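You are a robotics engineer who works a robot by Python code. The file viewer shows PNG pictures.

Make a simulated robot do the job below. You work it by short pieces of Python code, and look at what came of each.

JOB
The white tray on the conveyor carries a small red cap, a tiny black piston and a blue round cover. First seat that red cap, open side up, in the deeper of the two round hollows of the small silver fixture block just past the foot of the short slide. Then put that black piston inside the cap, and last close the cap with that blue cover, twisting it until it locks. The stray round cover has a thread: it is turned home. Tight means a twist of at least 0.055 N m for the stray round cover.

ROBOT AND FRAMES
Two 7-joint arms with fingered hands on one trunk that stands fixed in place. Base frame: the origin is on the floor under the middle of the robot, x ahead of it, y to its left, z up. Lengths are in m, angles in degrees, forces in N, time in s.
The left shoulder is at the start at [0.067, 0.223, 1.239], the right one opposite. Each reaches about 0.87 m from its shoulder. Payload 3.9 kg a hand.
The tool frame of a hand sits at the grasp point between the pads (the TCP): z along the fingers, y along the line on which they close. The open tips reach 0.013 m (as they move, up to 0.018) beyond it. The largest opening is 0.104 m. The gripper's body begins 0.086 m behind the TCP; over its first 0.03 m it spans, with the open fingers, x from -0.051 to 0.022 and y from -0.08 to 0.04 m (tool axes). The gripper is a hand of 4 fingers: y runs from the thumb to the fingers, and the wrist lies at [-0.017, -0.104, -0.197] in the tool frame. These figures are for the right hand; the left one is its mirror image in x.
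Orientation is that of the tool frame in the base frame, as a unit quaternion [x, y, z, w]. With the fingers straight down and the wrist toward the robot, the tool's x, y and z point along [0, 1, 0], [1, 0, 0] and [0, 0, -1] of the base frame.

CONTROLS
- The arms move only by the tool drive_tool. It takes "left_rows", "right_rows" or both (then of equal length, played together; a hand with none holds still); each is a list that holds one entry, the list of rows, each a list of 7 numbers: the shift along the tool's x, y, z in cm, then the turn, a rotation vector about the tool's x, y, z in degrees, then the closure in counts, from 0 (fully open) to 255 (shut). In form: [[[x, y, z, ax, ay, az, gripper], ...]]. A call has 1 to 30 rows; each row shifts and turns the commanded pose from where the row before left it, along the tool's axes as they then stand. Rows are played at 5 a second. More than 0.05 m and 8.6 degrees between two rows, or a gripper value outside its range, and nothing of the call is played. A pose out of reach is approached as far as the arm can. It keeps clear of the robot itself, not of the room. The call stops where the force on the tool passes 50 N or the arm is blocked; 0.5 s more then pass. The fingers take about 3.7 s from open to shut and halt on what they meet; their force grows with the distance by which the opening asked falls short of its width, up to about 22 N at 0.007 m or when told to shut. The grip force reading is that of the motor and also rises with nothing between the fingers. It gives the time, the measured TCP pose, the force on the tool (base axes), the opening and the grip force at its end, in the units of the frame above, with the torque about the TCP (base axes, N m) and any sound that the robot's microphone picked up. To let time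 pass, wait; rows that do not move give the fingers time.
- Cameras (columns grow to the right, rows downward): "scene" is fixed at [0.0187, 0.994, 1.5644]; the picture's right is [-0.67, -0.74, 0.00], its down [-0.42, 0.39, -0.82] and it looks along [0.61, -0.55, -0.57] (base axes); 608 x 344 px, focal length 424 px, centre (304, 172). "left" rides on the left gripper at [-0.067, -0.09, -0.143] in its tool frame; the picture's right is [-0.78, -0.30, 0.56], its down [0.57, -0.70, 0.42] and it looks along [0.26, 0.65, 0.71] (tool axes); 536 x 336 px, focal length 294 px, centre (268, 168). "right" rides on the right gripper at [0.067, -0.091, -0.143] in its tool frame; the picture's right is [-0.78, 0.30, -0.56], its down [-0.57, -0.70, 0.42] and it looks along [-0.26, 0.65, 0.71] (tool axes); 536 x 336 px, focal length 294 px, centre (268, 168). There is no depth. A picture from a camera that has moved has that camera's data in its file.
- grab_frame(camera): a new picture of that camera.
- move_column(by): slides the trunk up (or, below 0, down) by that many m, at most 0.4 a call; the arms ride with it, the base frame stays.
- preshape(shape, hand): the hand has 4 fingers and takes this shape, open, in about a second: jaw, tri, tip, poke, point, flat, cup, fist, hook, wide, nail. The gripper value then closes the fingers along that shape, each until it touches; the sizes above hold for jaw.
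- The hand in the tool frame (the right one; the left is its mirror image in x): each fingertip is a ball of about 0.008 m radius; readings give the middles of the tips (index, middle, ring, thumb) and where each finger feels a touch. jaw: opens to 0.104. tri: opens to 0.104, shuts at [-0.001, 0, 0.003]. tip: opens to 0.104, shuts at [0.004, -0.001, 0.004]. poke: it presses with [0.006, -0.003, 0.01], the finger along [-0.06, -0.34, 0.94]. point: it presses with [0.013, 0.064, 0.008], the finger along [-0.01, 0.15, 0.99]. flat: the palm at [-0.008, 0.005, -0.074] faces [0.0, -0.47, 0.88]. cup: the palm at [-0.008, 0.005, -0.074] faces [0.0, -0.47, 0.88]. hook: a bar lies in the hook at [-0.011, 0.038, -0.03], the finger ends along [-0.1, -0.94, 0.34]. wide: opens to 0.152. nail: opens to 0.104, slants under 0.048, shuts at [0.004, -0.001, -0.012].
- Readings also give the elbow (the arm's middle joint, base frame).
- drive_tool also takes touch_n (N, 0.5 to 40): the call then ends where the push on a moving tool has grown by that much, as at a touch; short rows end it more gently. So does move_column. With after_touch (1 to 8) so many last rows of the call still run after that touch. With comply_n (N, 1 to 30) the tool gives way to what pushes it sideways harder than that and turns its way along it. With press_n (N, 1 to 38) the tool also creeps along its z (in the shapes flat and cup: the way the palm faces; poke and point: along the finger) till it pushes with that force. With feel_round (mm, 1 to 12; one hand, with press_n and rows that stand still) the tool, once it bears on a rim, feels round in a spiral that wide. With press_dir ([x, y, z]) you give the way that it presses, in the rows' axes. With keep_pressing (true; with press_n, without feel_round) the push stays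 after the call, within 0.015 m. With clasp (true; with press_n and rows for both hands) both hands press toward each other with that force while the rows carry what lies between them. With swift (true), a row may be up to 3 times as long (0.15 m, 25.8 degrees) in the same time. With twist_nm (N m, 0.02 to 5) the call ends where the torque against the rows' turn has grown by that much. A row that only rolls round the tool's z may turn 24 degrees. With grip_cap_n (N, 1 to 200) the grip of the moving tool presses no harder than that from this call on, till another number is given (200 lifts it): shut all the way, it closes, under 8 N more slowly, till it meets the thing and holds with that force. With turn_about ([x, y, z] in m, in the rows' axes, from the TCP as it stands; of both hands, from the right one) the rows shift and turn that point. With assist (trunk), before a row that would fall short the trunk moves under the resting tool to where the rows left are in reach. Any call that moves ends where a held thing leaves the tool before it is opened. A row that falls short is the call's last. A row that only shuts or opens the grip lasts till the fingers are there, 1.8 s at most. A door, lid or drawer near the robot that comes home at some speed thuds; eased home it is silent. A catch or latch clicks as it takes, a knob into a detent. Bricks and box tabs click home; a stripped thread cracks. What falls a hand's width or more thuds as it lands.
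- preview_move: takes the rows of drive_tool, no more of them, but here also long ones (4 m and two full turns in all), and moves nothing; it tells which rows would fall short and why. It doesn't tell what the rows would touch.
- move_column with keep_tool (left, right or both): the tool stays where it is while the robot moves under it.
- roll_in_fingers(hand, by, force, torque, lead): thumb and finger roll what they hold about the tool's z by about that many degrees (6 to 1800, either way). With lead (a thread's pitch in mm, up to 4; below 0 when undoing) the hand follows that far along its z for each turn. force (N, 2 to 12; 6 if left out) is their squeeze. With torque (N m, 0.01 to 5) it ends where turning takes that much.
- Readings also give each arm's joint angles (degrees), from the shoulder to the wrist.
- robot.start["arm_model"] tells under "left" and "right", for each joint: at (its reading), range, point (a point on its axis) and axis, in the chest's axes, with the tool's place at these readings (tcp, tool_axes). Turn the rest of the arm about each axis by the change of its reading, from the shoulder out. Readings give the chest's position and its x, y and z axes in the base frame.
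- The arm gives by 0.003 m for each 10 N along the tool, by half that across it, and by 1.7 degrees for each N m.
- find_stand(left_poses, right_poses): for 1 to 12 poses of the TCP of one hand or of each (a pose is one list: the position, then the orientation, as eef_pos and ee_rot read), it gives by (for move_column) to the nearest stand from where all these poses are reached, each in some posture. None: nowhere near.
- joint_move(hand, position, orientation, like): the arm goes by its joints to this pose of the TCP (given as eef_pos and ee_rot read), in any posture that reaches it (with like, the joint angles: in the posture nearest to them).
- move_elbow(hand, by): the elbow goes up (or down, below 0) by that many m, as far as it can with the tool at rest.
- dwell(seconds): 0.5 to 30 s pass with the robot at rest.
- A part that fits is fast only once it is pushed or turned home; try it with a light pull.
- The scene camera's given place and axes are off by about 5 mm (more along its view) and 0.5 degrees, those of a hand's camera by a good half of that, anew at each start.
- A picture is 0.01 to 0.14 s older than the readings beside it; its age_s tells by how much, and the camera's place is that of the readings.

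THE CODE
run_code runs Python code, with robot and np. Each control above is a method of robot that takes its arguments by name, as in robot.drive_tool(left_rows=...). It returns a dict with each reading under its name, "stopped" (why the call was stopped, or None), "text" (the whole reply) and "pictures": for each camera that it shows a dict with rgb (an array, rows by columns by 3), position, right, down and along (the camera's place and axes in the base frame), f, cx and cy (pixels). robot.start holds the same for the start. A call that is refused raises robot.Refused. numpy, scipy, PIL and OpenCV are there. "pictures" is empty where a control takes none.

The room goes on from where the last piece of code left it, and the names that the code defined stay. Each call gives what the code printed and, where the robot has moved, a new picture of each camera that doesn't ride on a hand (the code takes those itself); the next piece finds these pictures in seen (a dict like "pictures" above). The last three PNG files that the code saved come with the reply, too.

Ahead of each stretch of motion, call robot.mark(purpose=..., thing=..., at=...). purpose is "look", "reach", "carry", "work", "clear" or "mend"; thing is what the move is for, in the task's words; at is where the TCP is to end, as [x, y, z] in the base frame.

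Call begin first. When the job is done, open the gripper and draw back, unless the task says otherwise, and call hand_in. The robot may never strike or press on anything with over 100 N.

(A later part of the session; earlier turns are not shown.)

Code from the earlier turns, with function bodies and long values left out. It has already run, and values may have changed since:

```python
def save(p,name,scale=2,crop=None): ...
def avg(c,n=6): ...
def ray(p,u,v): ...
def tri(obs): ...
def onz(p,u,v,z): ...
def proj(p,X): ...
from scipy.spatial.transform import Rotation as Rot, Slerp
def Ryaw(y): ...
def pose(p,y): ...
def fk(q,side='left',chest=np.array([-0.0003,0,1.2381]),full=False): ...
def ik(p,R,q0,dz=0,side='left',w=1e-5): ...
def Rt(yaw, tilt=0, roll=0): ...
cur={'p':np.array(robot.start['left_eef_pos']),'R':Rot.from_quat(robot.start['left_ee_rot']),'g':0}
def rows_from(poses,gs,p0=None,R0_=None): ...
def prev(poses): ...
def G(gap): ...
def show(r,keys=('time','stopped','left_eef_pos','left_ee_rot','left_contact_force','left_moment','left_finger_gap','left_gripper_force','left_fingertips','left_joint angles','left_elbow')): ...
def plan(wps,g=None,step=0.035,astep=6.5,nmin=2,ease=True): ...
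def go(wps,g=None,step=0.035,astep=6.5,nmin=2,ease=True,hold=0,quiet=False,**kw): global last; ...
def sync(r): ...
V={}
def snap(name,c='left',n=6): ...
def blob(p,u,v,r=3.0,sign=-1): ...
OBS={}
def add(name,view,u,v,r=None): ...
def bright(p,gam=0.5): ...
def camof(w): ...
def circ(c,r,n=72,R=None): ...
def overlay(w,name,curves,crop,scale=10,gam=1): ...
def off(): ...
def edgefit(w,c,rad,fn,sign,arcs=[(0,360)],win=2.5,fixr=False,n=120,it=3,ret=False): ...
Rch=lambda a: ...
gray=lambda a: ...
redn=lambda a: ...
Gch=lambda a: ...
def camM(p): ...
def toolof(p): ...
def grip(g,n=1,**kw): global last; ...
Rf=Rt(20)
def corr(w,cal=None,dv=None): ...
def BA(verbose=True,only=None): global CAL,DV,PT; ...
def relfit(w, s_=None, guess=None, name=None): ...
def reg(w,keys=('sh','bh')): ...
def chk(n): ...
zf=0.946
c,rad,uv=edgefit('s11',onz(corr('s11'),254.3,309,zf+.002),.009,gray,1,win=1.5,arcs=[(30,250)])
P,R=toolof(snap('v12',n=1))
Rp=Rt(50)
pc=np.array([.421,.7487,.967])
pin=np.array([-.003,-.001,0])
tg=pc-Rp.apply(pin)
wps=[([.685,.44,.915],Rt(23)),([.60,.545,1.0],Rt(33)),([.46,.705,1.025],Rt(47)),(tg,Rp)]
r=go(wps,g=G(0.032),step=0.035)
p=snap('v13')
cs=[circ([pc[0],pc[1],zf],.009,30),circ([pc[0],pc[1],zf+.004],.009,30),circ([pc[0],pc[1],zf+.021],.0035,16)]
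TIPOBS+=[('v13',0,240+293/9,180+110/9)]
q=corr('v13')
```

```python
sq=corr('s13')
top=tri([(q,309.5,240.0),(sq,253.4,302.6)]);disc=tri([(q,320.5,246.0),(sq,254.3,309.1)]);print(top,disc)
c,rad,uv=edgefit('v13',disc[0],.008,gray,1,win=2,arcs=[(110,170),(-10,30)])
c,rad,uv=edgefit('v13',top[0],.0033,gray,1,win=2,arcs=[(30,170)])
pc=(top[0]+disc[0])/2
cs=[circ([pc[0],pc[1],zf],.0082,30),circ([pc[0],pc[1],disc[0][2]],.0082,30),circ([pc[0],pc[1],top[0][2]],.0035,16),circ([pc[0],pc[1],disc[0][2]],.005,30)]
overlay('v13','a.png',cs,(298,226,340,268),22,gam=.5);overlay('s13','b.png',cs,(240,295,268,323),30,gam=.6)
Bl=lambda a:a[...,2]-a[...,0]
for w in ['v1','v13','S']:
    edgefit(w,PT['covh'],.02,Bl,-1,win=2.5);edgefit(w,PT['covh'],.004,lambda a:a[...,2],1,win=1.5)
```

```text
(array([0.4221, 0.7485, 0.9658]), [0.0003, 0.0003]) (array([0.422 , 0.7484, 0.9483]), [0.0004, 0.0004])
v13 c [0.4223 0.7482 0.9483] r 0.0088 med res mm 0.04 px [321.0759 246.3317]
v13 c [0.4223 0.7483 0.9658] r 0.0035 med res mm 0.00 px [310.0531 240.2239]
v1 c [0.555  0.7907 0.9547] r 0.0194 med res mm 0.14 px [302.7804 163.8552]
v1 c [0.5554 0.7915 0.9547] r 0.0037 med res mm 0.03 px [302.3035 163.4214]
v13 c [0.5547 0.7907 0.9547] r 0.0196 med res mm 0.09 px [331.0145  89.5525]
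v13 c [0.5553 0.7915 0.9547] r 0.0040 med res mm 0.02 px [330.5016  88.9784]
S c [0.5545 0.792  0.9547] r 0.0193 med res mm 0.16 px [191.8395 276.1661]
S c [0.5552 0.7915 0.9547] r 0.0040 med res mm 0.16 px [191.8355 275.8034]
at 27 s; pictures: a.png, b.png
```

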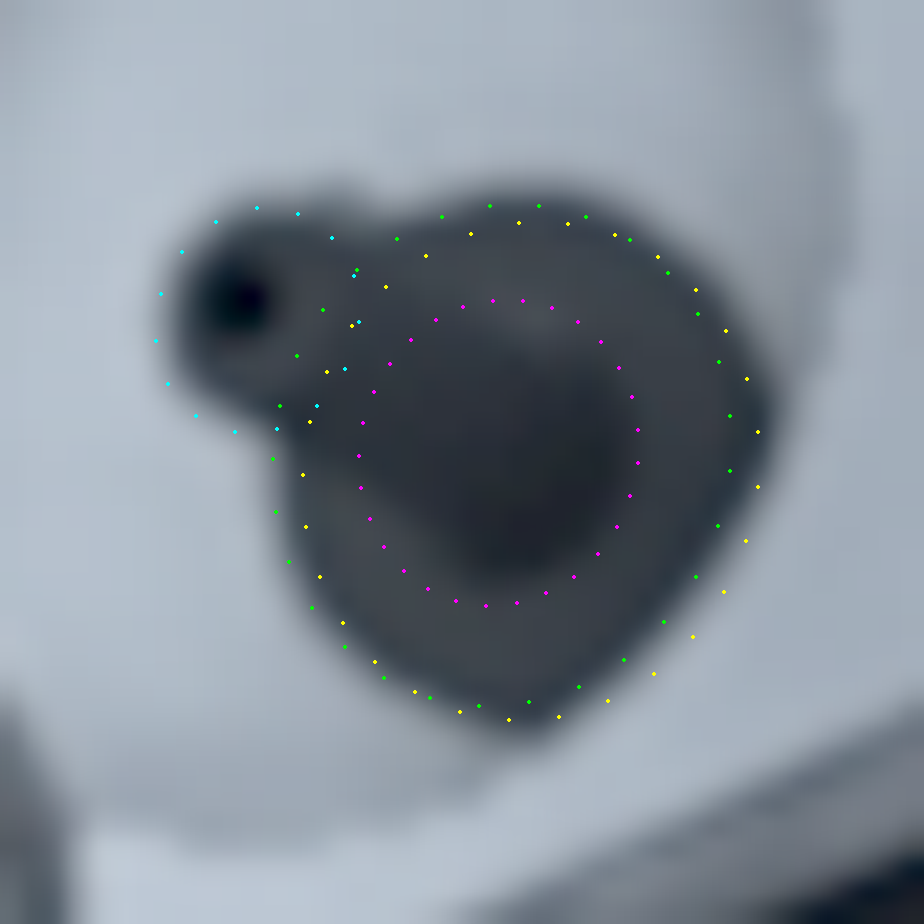

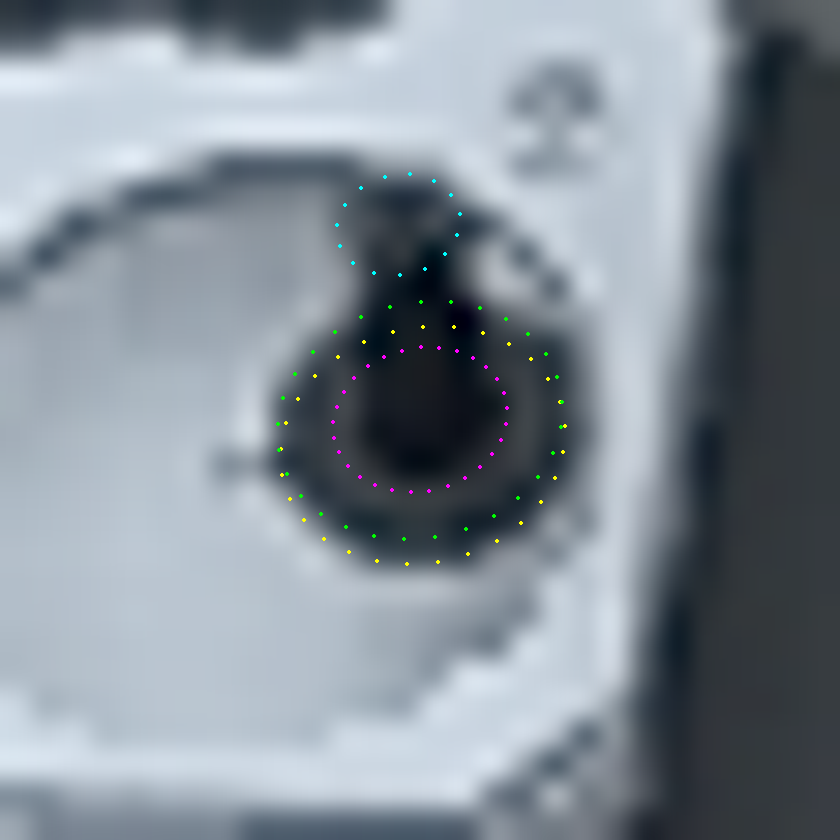

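```python
pc=np.array([.4222,.7482,.9658]);pin=np.array([-.0037,-.0008,0])
def setcur(w):
    q=corr(w);cur['p']=q['P'].copy();cur['R']=Rot.from_matrix(q['Rm'])
def regtray(w,keys=(('tc',5),('covh',6),('h1',4),('h2',4))):
    ks=[]
    for k,r_ in keys:
        u,v=proj(corr(w),PT[k])
        if 6<u<530 and 6<v<330: add(k,w,u,v,r_);ks.append(k)
    return reg(w,ks)
print((Rp.inv()*Rot.from_matrix(q['Rm'])).as_rotvec(degrees=True))
cur['p']=q['P'].copy()
tg=pc-Rp.apply(pin);tg[2]=0.9655
r=go([(tg+[0,0,.015],Rp),(tg,Rp)],g=G(0.02),step=0.012)
p=snap('v14');s=snap('s14','scene');q=regtray('v14');print(q['P'],tg,q['Rm'].T@(pc-q['P']))
tips=q['P']+p['tips']@q['Rm'].T
cs=[circ([pc[0],pc[1],.9483],.0088,30),circ(pc,.0035,16),tips[[0,3]]]
overlay('v14','a.png',cs,(235,180,325,280),10,gam=.5);overlay('s14','b.png',cs,(225,280,285,325),16,gam=.6)
```

```text
[ 0.0564 -0.0225  0.0429]
5 rows
time: 28.9
left_eef_pos: [0.4207, 0.7496, 0.9653]
left_ee_rot: [0.341, 0.94, -0.001, -0.001]
left_contact_force: [0.3, 0.1, -0.3]
left_moment: [-0.01, 0.04, 0.0]
left_finger_gap: 0.019
left_gripper_force: 0.1
left_shape: tip
left_fingertips: [[-0.0074, 0.0143, 0.0033], [0.011, -0.0029, -0.0455], [0.0298, -0.0065, -0.0551], [-0.0004, -0.0153, 0.0018]]
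left_joint angles: [-17.5, 72.3, 26.2, 86.2, 51.8, -66.8, 36.6]
left_elbow: [0.0417, 0.5008, 1.1058]
left joints allow a turn about the tool's z of: [70.0, -100.0]
chest position: [-0.001, 0.0005, 1.1807]
tc v14 1.59 0.27
covh v14 1.65 -0.27
h2 v14 1.55 -0.59
reg [-0.0001  0.0013  0.0003  0.0001  0.0014  0.0008] [ 0.0279 -0.1529 -0.1373  0.0842  0.0319  0.0964]
[0.4201 0.7489 0.966 ] [0.4199 0.7512 0.9655] [-0.0021  0.0008  0.0001]
at 29 s; pictures: scene, a.png, b.png
```

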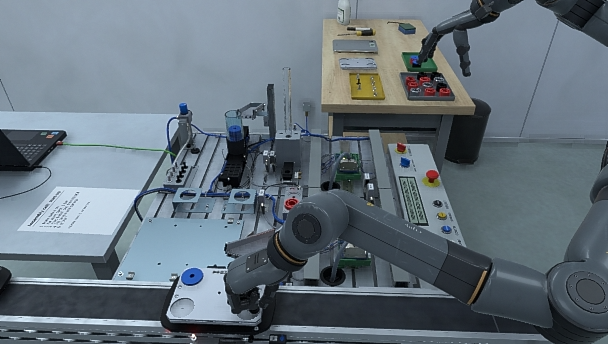

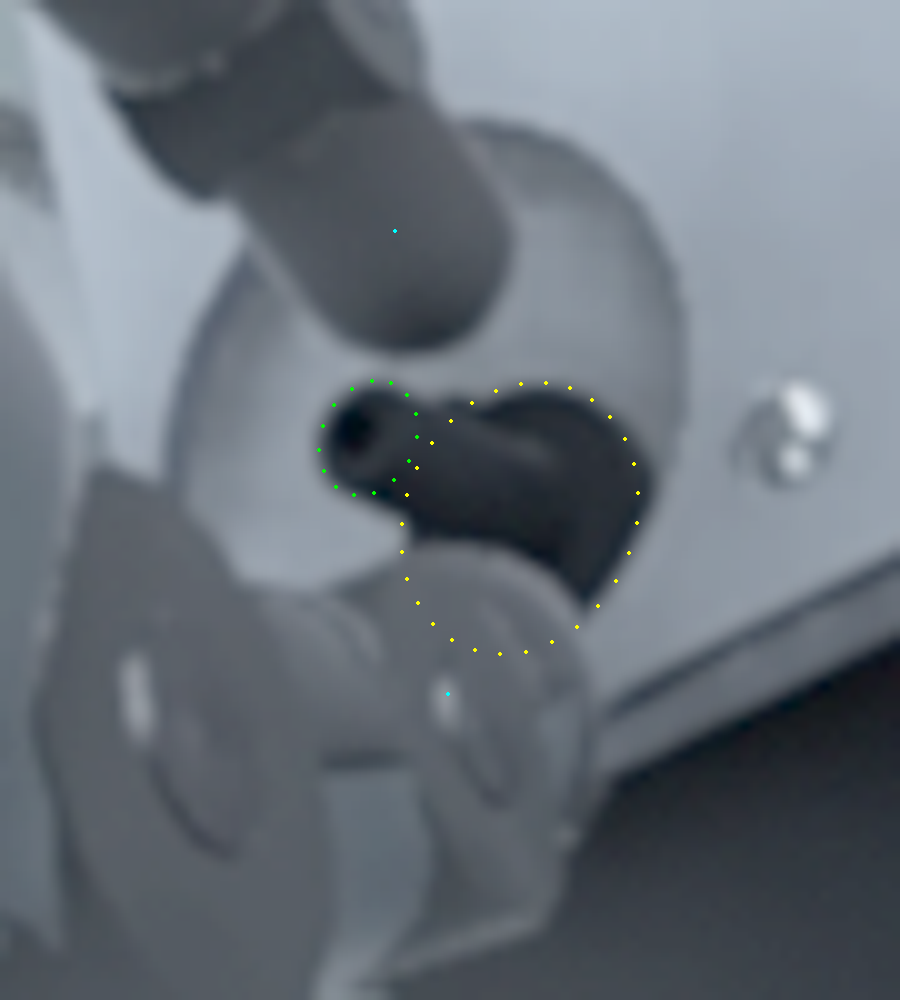

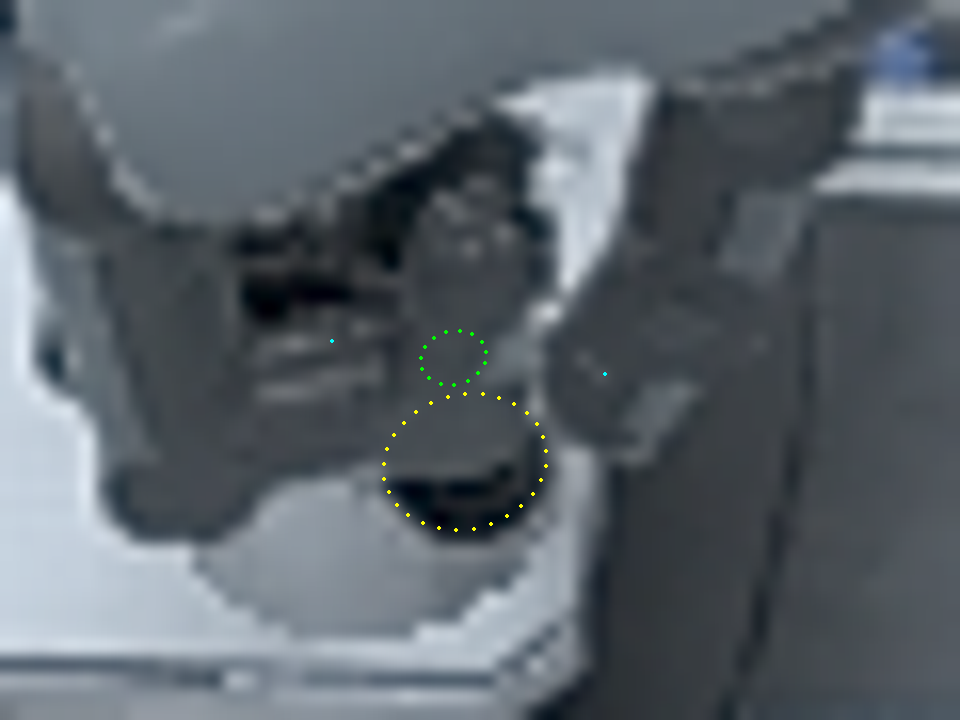

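```python
r=go([(cur['p']+Rp.apply([.0016,.0011,.0012]),Rp)],g=G(0.015),step=0.003)
p=snap('v15');q=regtray('v15');print(q['P'],tg,q['Rm'].T@(pc-q['P']))
tips=q['P']+p['tips']@q['Rm'].T
cs=[circ([pc[0],pc[1],.9483],.0088,30),circ(pc,.0035,16),tips[[0,3]]]
overlay('v15','a.png',cs,(235,180,325,280),10,gam=.5)
```

```text
2 rows
time: 29.8
left_eef_pos: [0.4197, 0.7514, 0.9634]
left_ee_rot: [0.341, 0.94, -0.001, -0.001]
left_contact_force: [0.2, -0.1, -0.5]
left_moment: [-0.03, 0.0, -0.01]
left_finger_gap: 0.0147
left_gripper_force: 0.2
left_shape: tip
left_fingertips: [[-0.008, 0.0153, 0.0042], [0.011, -0.0029, -0.0455], [0.0303, -0.0068, -0.0549], [0.0003, -0.0166, 0.0033]]
left_joint angles: [-17.5, 72.3, 26.2, 85.8, 51.9, -66.7, 36.3]
left_elbow: [0.0417, 0.5008, 1.1058]
left joints allow a turn about the tool's z of: [70.0, -100.0]
chest position: [-0.0009, 0.0005, 1.1806]
tc v15 0.71 0.03
covh v15 0.74 -0.09
h2 v15 0.06 -0.28
reg [-0.0003  0.0004  0.0004 -0.0007  0.0009 -0.0007] [ 0.0332 -0.0802 -0.1638  0.0285  0.1164  0.0872]
[0.4196 0.7512 0.9649] [0.4199 0.7512 0.9655] [-0.0039 -0.0006 -0.0009]
at 30 s; pictures: scene, a.png
```

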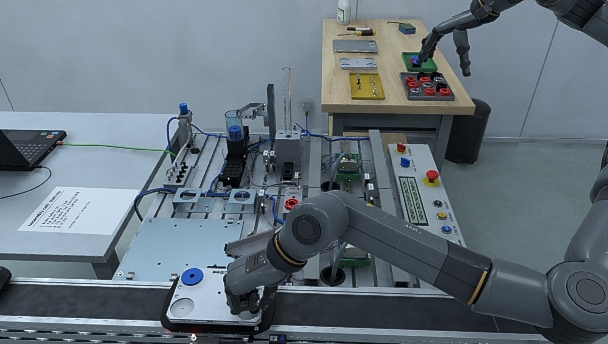

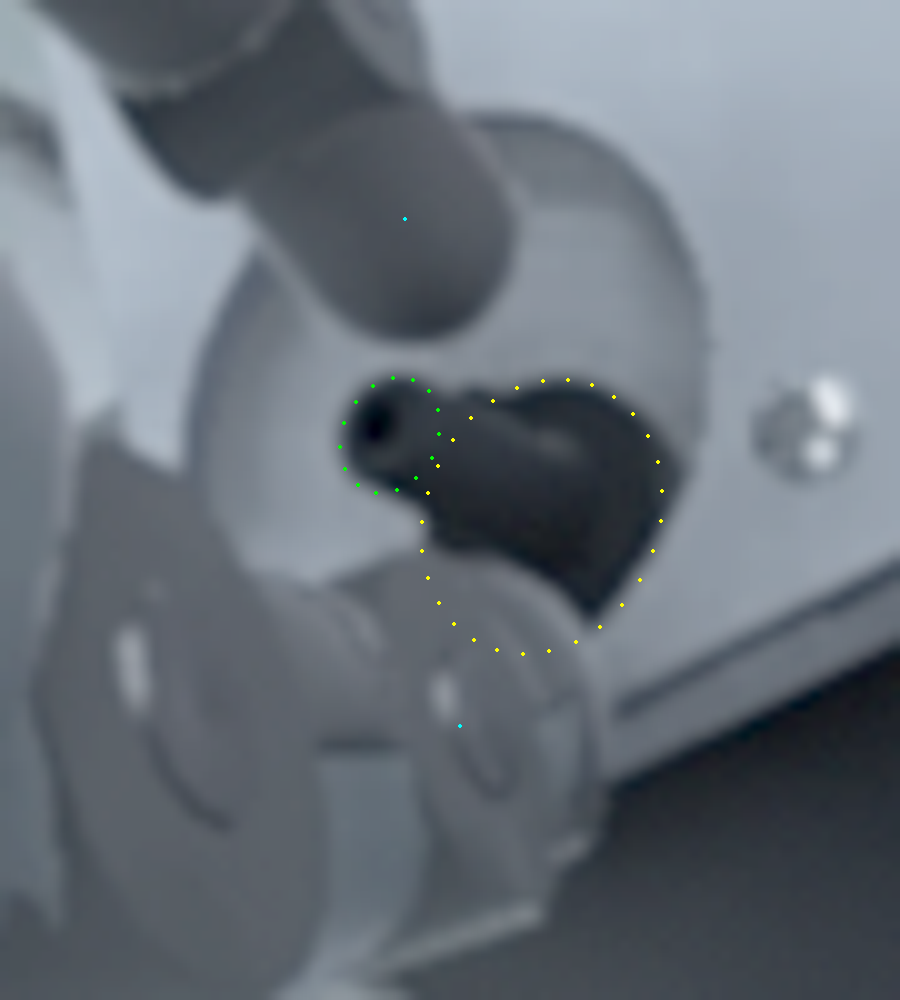

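```python
r=grip(255,3,grip_cap_n=6)
p=snap('v16');q=regtray('v16');print(q['P'],tg,q['Rm'].T@(pc-q['P']))
tips=q['P']+p['tips']@q['Rm'].T
cs=[circ([pc[0],pc[1],.9483],.0088,30),circ(pc,.0035,16),tips[[0,3]]]
overlay('v16','a.png',cs,(235,180,325,280),10,gam=.5)
```

```text
time: 31.4
left_eef_pos: [0.4198, 0.7516, 0.9632]
left_ee_rot: [0.341, 0.94, -0.001, -0.001]
left_contact_force: [1.5, 0.7, -0.4]
left_mean force: [0.23, 0.16, 0.2]
left_moment: [0.02, 0.0, 0.01]
left_finger_gap: 0.0027
left_gripper_force: 6.0
left_shape: tip
left_fingertips: [[-0.0065, 0.0057, 0.0035], [0.0108, -0.0032, -0.0526], [0.0298, -0.0071, -0.0619], [0.0017, -0.0112, 0.0035]]
left_touch: [[-0.0048, 0.0023, 0.0035], -, -, [-0.0007, -0.0055, 0.0032]]
left_joint angles: [-17.4, 72.3, 26.2, 85.8, 51.9, -66.6, 36.3]
left_elbow: [0.0417, 0.5008, 1.1058]
left joints allow a turn about the tool's z of: [70.0, -100.0]
chest position: [-0.0009, 0.0006, 1.1806]
tc v16 0.66 -0.07
covh v16 0.72 -0.2
h2 v16 0.04 -0.37
reg [-0.0003  0.0004  0.0004 -0.0008  0.0009 -0.0007] [ 0.0424 -0.083  -0.1747  0.0344  0.1205  0.0906]
[0.4196 0.7514 0.9646] [0.4199 0.7512 0.9655] [-0.004  -0.0008 -0.0012]
at 31 s; pictures: scene, a.png
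```

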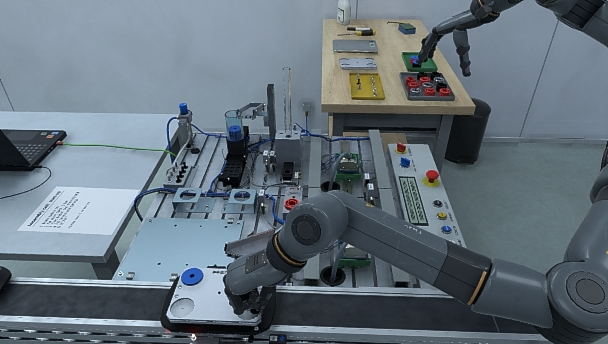

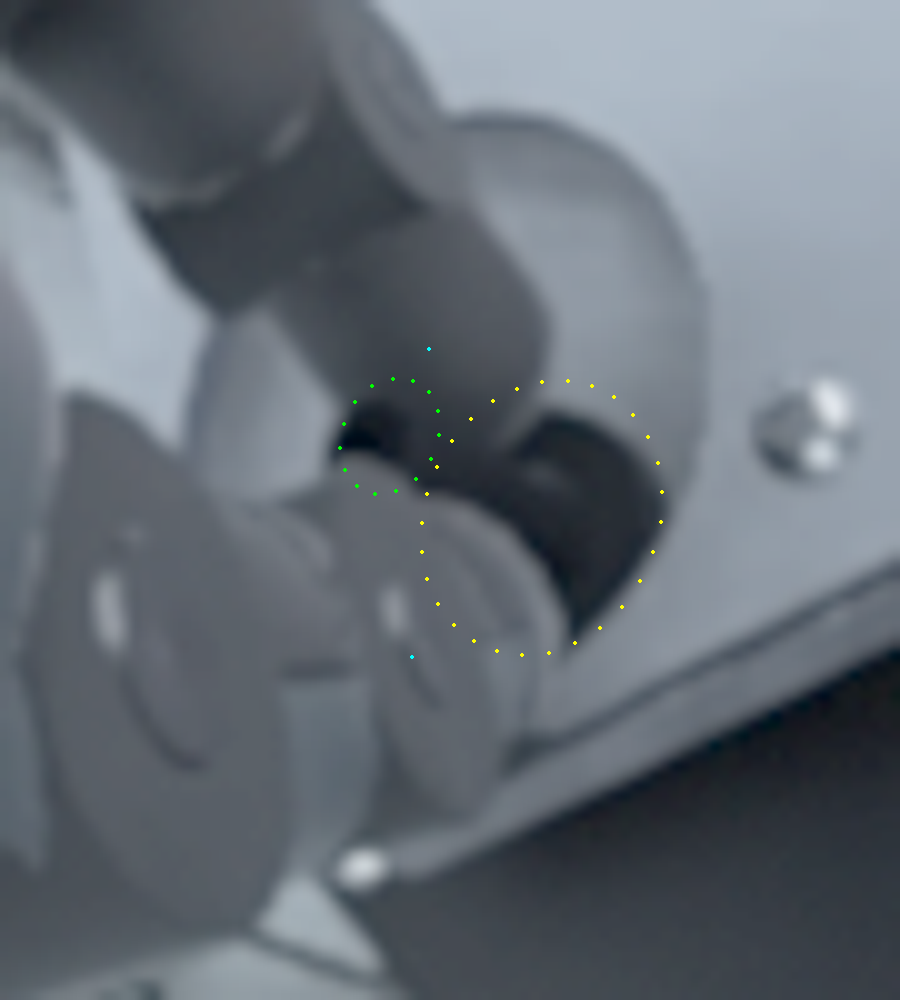

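```python
robot.mark(purpose='carry',thing='black piston',at=[0.704,0.420,0.843])
cur['p']=q['P'].copy()
r=go([(cur['p']+[.0004,.0005,.006],Rp),(cur['p']+[.003,-.002,.025],Rp)],step=0.009)
p=snap('v17');s=snap('s17','scene');q=regtray('v17')
pin=np.array([-.0028,-.0016,-.0012]);pt=q['P']+q['Rm']@pin
cs=[circ(pt-[0,0,.0175],.0088,30),circ(pt,.0035,16),circ(pt-[0,0,.0198],.0088,30)]
overlay('v17','a.png',cs,(235,180,325,280),10,gam=.5);overlay('s17','b.png',cs,(225,275,285,320),16,gam=.6)
```

```text
4 rows
time: 32.7
left_eef_pos: [0.4231, 0.7513, 0.9884]
left_ee_rot: [0.341, 0.94, 0.0, -0.001]
left_contact_force: [0.2, -0.3, 0.6]
left_moment: [-0.01, -0.03, 0.01]
left_finger_gap: 0.0022
left_gripper_force: 6.9
left_shape: tip
left_fingertips: [[-0.007, 0.0076, 0.0042], [0.0116, -0.0025, -0.0575], [0.03, -0.0037, -0.0648], [0.0017, -0.0112, 0.0035]]
left_touch: [[-0.0045, 0.0024, 0.004], -, -, [-0.0011, -0.0053, 0.004]]
left_joint angles: [-16.9, 73.9, 28.0, 86.1, 53.2, -69.3, 35.8]
left_elbow: [0.0465, 0.505, 1.1124]
left joints allow a turn about the tool's z of: [70.0, -100.0]
chest position: [-0.001, 0.0006, 1.1806]
tc v17 -0.76 -0.4
covh v17 -0.75 -0.43
h1 v17 -1.23 -0.11
h2 v17 -1.22 -0.34
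reg [-0.0002 -0.0005 -0.0002 -0.0012  0.0004 -0.002 ] [ 0.0227 -0.0684 -0.0877  0.0885  0.1147 -0.0602  0.0276  0.0753]
at 33 s; pictures: scene, a.png, b.png
```

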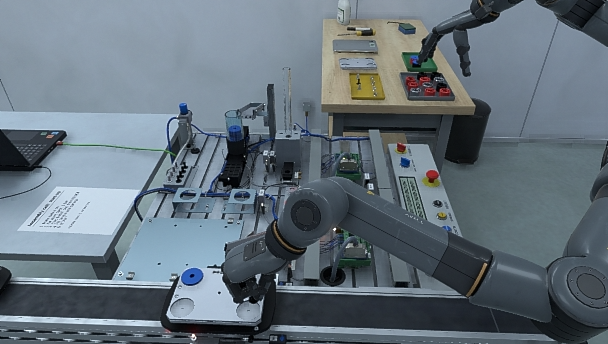

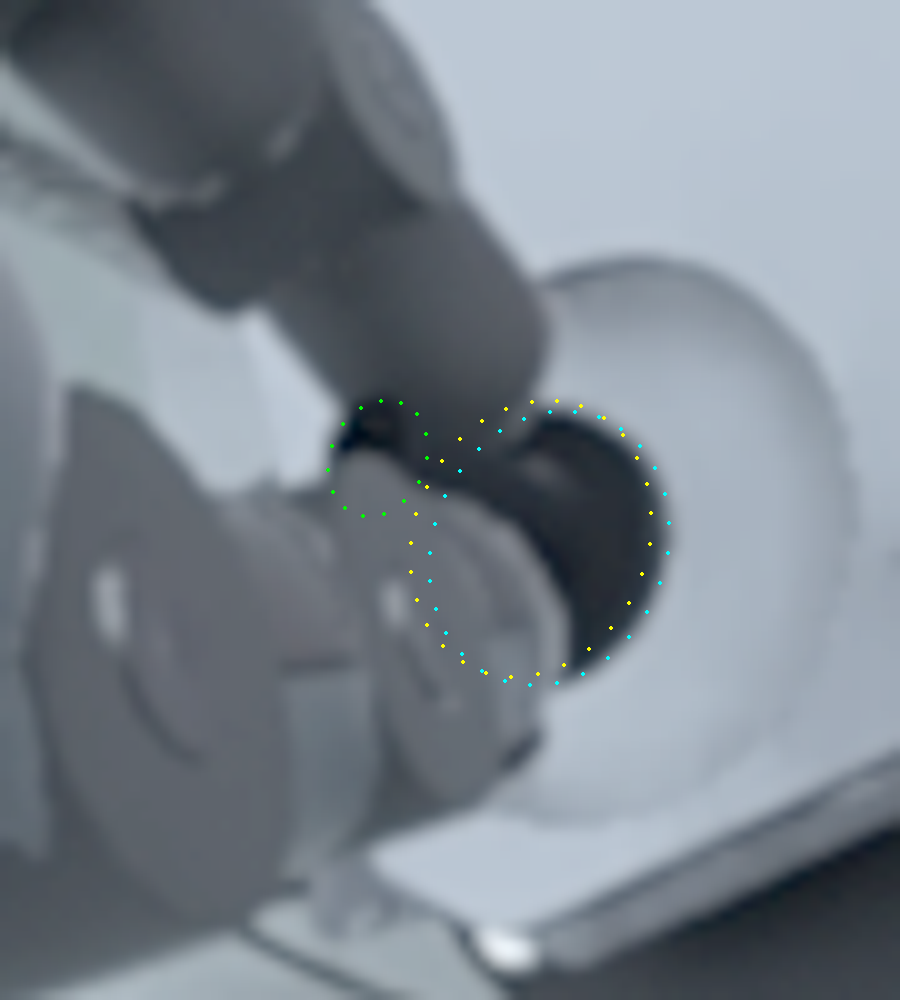

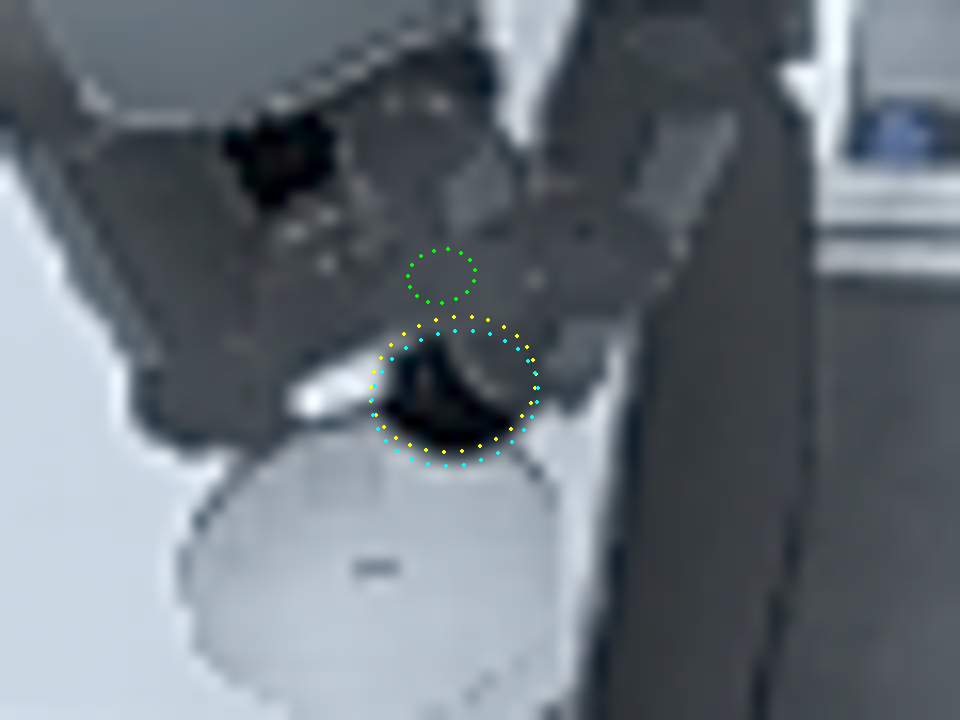

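```python
print(PT['capf'],PT['rim'],PT['floor'],PT['sh'])
setcur('v17');din=np.array([-.0028,-.0018,.0186])
tg=PT['capf']-Rf.apply(din)+[0,0,.009]
wps=[(cur['p']+[.04,-.045,.018],Rt(46)),([.60,.54,.985],Rt(29)),(tg+[-.012,.014,.04],Rf),(tg,Rf)]
r=go(wps,step=0.03)
def chkp(n):
    global q
    w,s_='v%d'%n,'s%d'%n
    p=snap(w);s=snap(s_,'scene');relfit(w);q=reg(w)
    dc=q['P']+q['Rm']@din;print(q['P'],cur['p'],'disc-bore',dc-PT['capf'],(Rf.inv()*Rot.from_matrix(q['Rm'])).as_rotvec(degrees=True))
    cs=[circ(dc,.0088,40),circ(PT['capf'],.01,40),circ(PT['capf']+[0,0,.0015],.02)]
    overlay(w,'a.png',cs,(250,190,340,280),11,gam=.6);overlay(s_,'b.png',cs,(274,184,310,216),26,gam=.7)
    return dc
dc=chkp(18)
```

```text
[0.704  0.4171 0.8311] [0.7032 0.4171 0.822 ] [0.7035 0.417  0.8083] [0.7332 0.3847 0.8174]
22 rows
time: 37.5
left_eef_pos: [0.7073, 0.4199, 0.8593]
left_ee_rot: [0.573, 0.819, 0.0, 0.002]
left_contact_force: [-0.3, -0.9, -0.2]
left_moment: [-0.02, -0.03, -0.02]
left_finger_gap: 0.002
left_gripper_force: 6.2
left_shape: tip
left_fingertips: [[-0.007, 0.0076, 0.0042], [0.0116, -0.0025, -0.0575], [0.03, -0.0037, -0.0648], [-0.0008, -0.0107, 0.0039]]
left_touch: [[-0.0053, 0.001, 0.0043], -, -, [-0.003, -0.0051, 0.0034]]
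left_joint angles: [36.7, 50.4, -31.8, 73.4, 36.2, -60.1, 42.7]
left_elbow: [0.2509, 0.4178, 1.0492]
left joints allow a turn about the tool's z of: [60.0, -70.0]
chest position: [0.001, -0.0003, 1.1793]
v18 c [0.7325 0.3845 0.8174] r 0.0045 med res mm 0.00 px [344.2029 197.1803]
v18 c [0.8431 0.3134 0.814 ] r 0.0082 med res mm 0.08 px [411.2131  47.7764]
reg [ 0.0005  0.0001  0.0003 -0.0001 -0.0003  0.0004] [ 0.0057 -0.0197 -0.0229 -0.0161]
[0.7071 0.4198 0.8589] [0.7047 0.4204 0.8587] disc-bore [ 0.0025 -0.0007  0.0092] [-0.1898 -0.3145  0.0604]
at 37 s; pictures: scene, a.png, b.png
```

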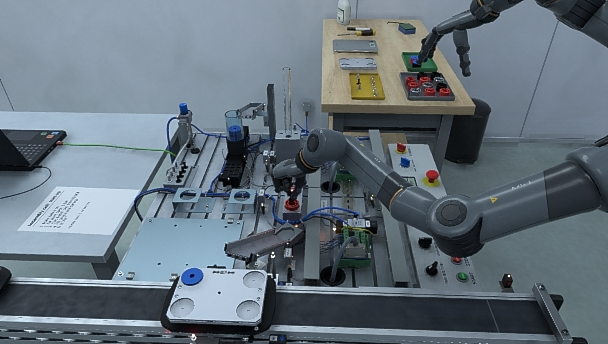

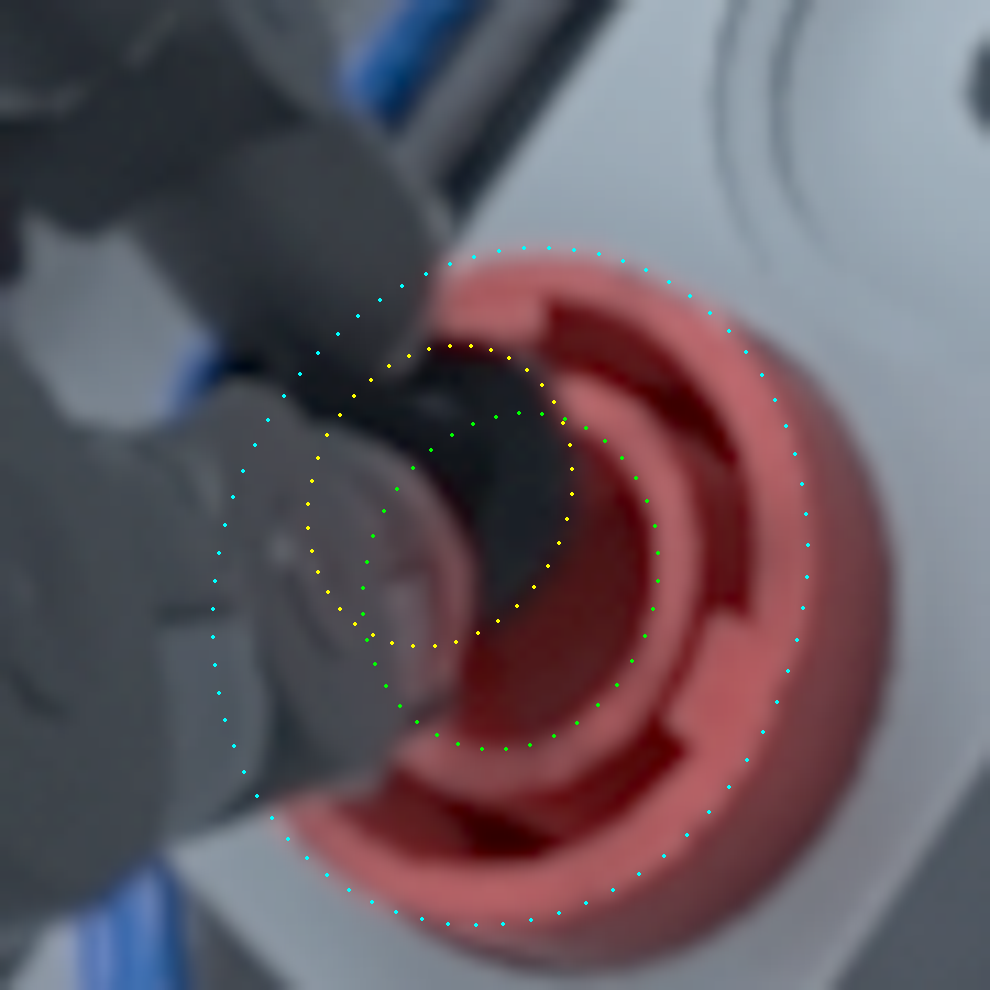

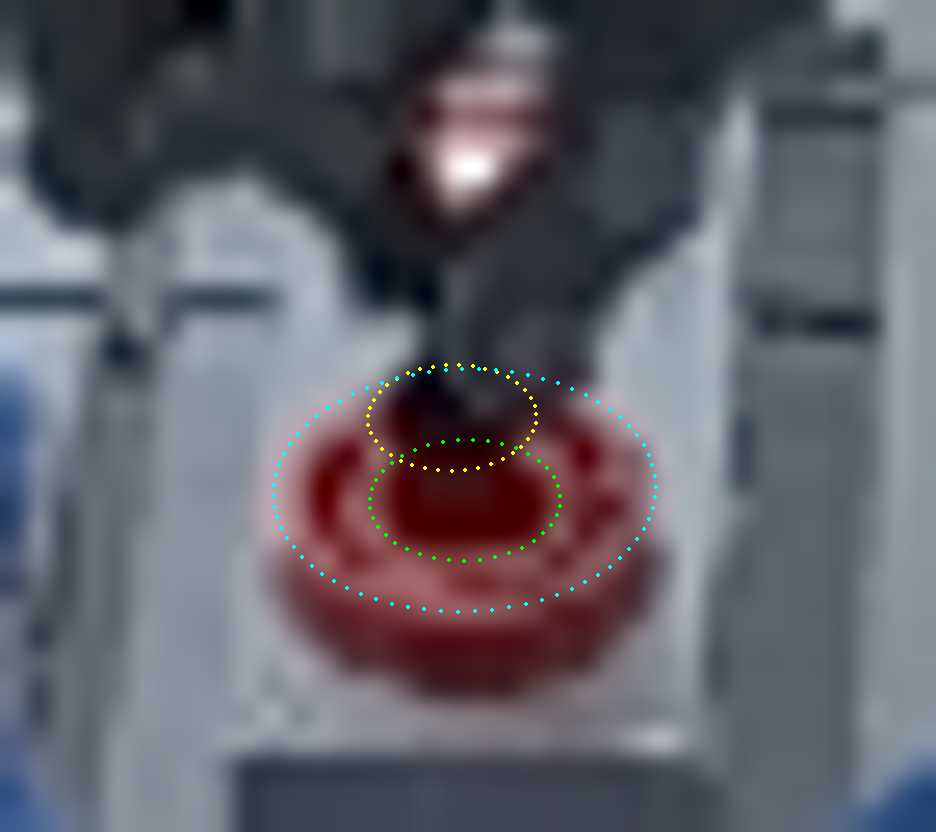

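```python
r=go([(cur['p']+[-.0024,.0007,-.0065],Rf)],step=0.004)
dc=chkp(19)
c,rad,uv=edgefit('v19',dc,.0088,redn,1,win=2.5,arcs=[(-150,-30)],fixr=True);print(c-PT['capf'])
c,rad,uv=edgefit('v19',PT['capf'],.0127,Rch,-1,win=2,arcs=[(-190,-30)])
c,rad,uv=edgefit('v11',PT['capf'],.0127,Rch,-1,win=2,arcs=[(-190,-30)])
```

```text
3 rows
time: 38.5
left_eef_pos: [0.7047, 0.4217, 0.8524]
left_ee_rot: [0.574, 0.819, 0.0, 0.002]
left_contact_force: [0.1, -0.1, 0.4]
left_moment: [0.03, -0.01, -0.01]
left_finger_gap: 0.002
left_gripper_force: 6.0
left_shape: tip
left_fingertips: [[-0.007, 0.0076, 0.0042], [0.0116, -0.0025, -0.0575], [0.03, -0.0037, -0.0648], [-0.0008, -0.0107, 0.0039]]
left_touch: [[-0.0048, 0.0025, 0.0034], -, -, [-0.002, -0.0049, 0.003]]
left_joint angles: [35.6, 50.4, -31.8, 73.8, 35.7, -59.5, 43.1]
left_elbow: [0.2452, 0.4164, 1.0439]
left joints allow a turn about the tool's z of: [60.0, -80.0]
chest position: [0.0007, -0.0003, 1.1793]
v19 c [0.7321 0.3849 0.8174] r 0.0044 med res mm 0.02 px [340.4054 187.9092]
v19 c [0.8434 0.3135 0.814 ] r 0.0083 med res mm 0.08 px [408.9556  37.6864]
reg [ 0.0011 -0.0001 -0.0002  0.0005  0.0005  0.0003] [ 0.0124 -0.1384  0.0024  0.0952]
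[0.7026 0.4202 0.8525] [0.7023 0.4211 0.8522] disc-bore [-0.002  -0.0003  0.0028] [-0.1948 -0.293  -0.0581]
v19 c [0.703  0.4155 0.8339] r 0.0088 med res mm 0.12 px [291.4777 232.8845]
[-0.0009 -0.0016  0.0028]
v19 c [0.7038 0.4176 0.8311] r 0.0129 med res mm 0.08 px [290.7942 233.5631]
v11 c [0.7042 0.4175 0.8311] r 0.0128 med res mm 0.06 px [299.3665 236.5995]
at 38 s; pictures: scene, a.png, b.png
```

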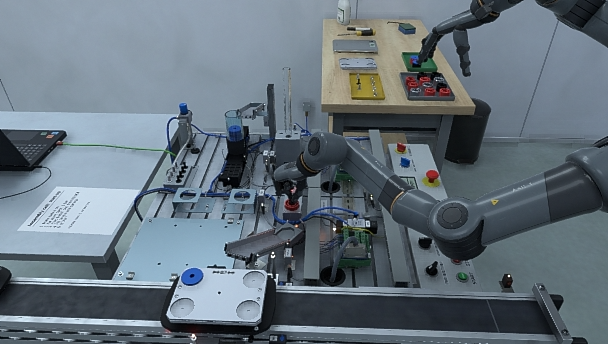

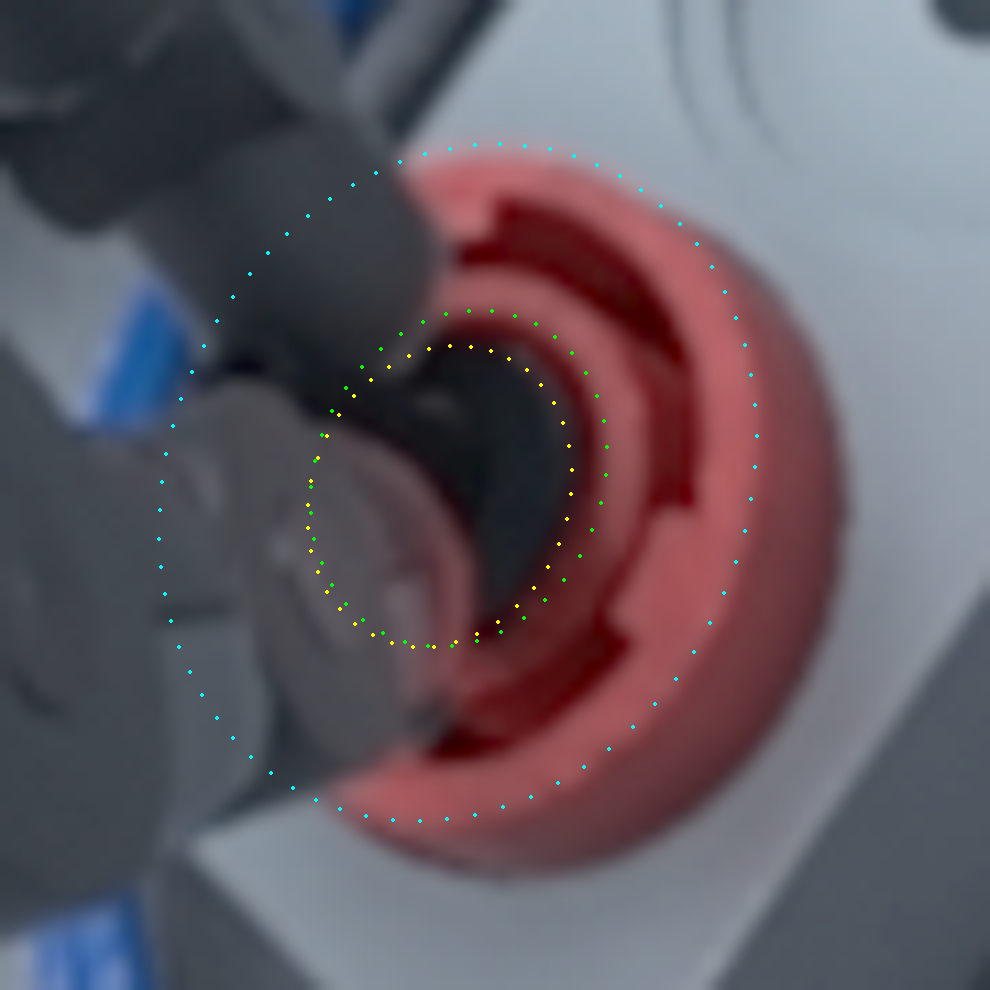

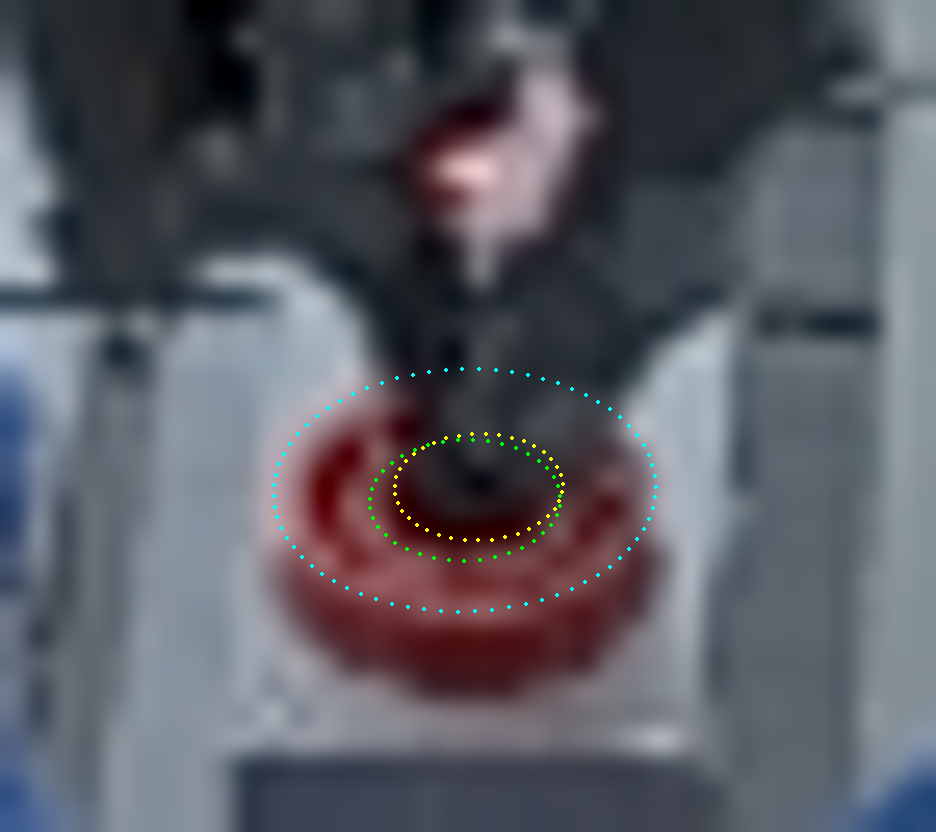

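```python
r=go([(cur['p']+[.0016,.0004,-.0012],Rf)],step=0.002)
dc=chkp(20)
```

```text
2 rows
time: 39.0
left_eef_pos: [0.7051, 0.4197, 0.8515]
left_ee_rot: [0.573, 0.819, 0.0, 0.002]
left_contact_force: [-0.6, 0.8, 0.3]
left_moment: [-0.02, 0.01, 0.01]
left_finger_gap: 0.002
left_gripper_force: 5.7
left_shape: tip
left_fingertips: [[-0.007, 0.0076, 0.0042], [0.0116, -0.0025, -0.0575], [0.03, -0.0037, -0.0648], [-0.0008, -0.0107, 0.0039]]
left_touch: [[-0.0044, 0.0021, 0.0039], -, -, [-0.0016, -0.0054, 0.0037]]
left_joint angles: [35.9, 50.1, -31.9, 73.1, 35.7, -59.2, 42.9]
left_elbow: [0.2519, 0.4173, 1.0466]
left joints allow a turn about the tool's z of: [60.0, -70.0]
chest position: [0.0008, -0.0004, 1.1793]
v20 c [0.7331 0.3846 0.8174] r 0.0045 med res mm 0.05 px [339.7779 189.7105]
v20 c [0.8438 0.3133 0.814 ] r 0.0082 med res mm 0.08 px [408.8532  38.017 ]
reg [ 0.      0.0001  0.0001 -0.0001 -0.0002  0.0004] [ 0.019   0.0122 -0.0313 -0.0155]
[0.7049 0.4201 0.8508] [0.7039 0.4215 0.851 ] disc-bore [ 0.0003 -0.0003  0.001 ] [-0.1793 -0.3186  0.0345]
at 39 s; pictures: scene, a.png, b.png
```

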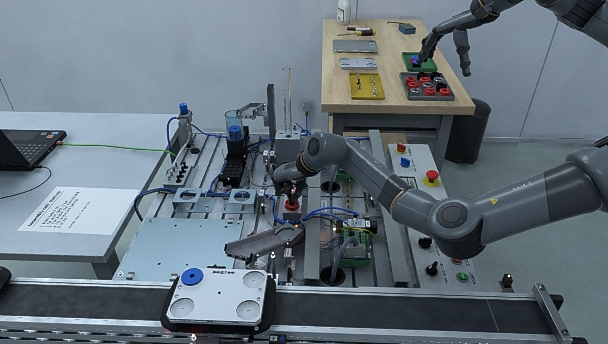

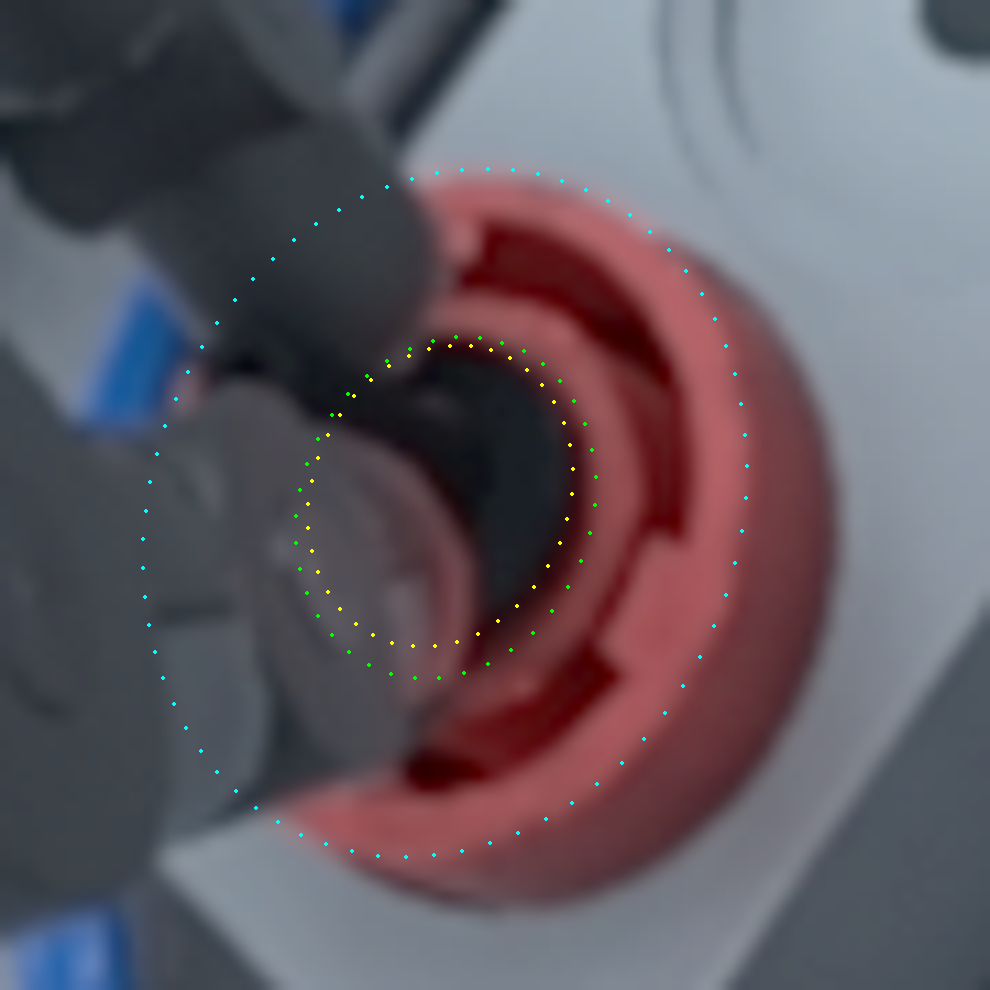

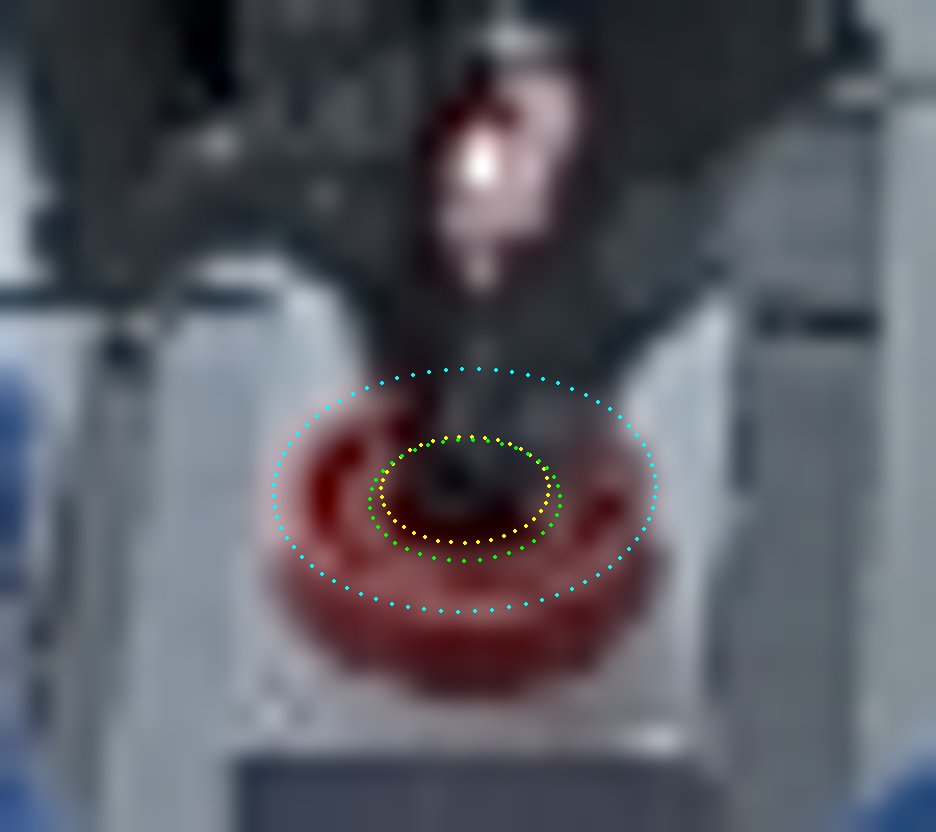

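```python
p0=cur['p'].copy()
r=go([(p0+[-.0002,.0004,-.0015],Rf),(p0+[-.0002,.0004,-.0072],Rf)],step=0.0015,ease=False,touch_n=2.5)
dc=chkp(21)
```

```text
5 rows
time: 40.6
left_eef_pos: [0.7051, 0.4221, 0.8465]
left_ee_rot: [0.573, 0.819, 0.0, 0.003]
left_contact_force: [0.3, 0.1, 0.8]
left_moment: [0.0, -0.03, 0.0]
left_finger_gap: 0.002
left_gripper_force: 5.9
left_shape: tip
left_fingertips: [[-0.007, 0.0076, 0.0042], [0.0116, -0.0025, -0.0575], [0.03, -0.0037, -0.0648], [-0.0008, -0.0107, 0.0039]]
left_touch: [[-0.0054, 0.0018, 0.0043], -, -, [-0.0022, -0.0057, 0.003]]
left_joint angles: [35.9, 49.8, -32.0, 72.5, 35.5, -58.7, 42.7]
left_elbow: [0.2507, 0.414, 1.0457]
left joints allow a turn about the tool's z of: [60.0, -70.0]
chest position: [0.0005, -0.0004, 1.1793]
stopped in row 5 (left hand): the force on the tool changed by as much as was asked; the commanded pose now lies on the row's line, as far along as the tool got
v21 c [0.7332 0.3836 0.8174] r 0.0045 med res mm 0.01 px [338.957  188.2553]
v21 c [0.8436 0.313  0.814 ] r 0.0082 med res mm 0.07 px [409.0598  34.9003]
reg [-0.0004  0.0008  0.0008 -0.0002 -0.0002 -0.001 ] [-0.138   0.049   0.0838 -0.0417]
[0.7053 0.4207 0.8474] [0.7051 0.4221 0.8465] disc-bore [ 0.0008  0.0002 -0.0024] [-0.2943 -0.3155 -0.0233]
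at 41 s; pictures: scene, a.png, b.png
```

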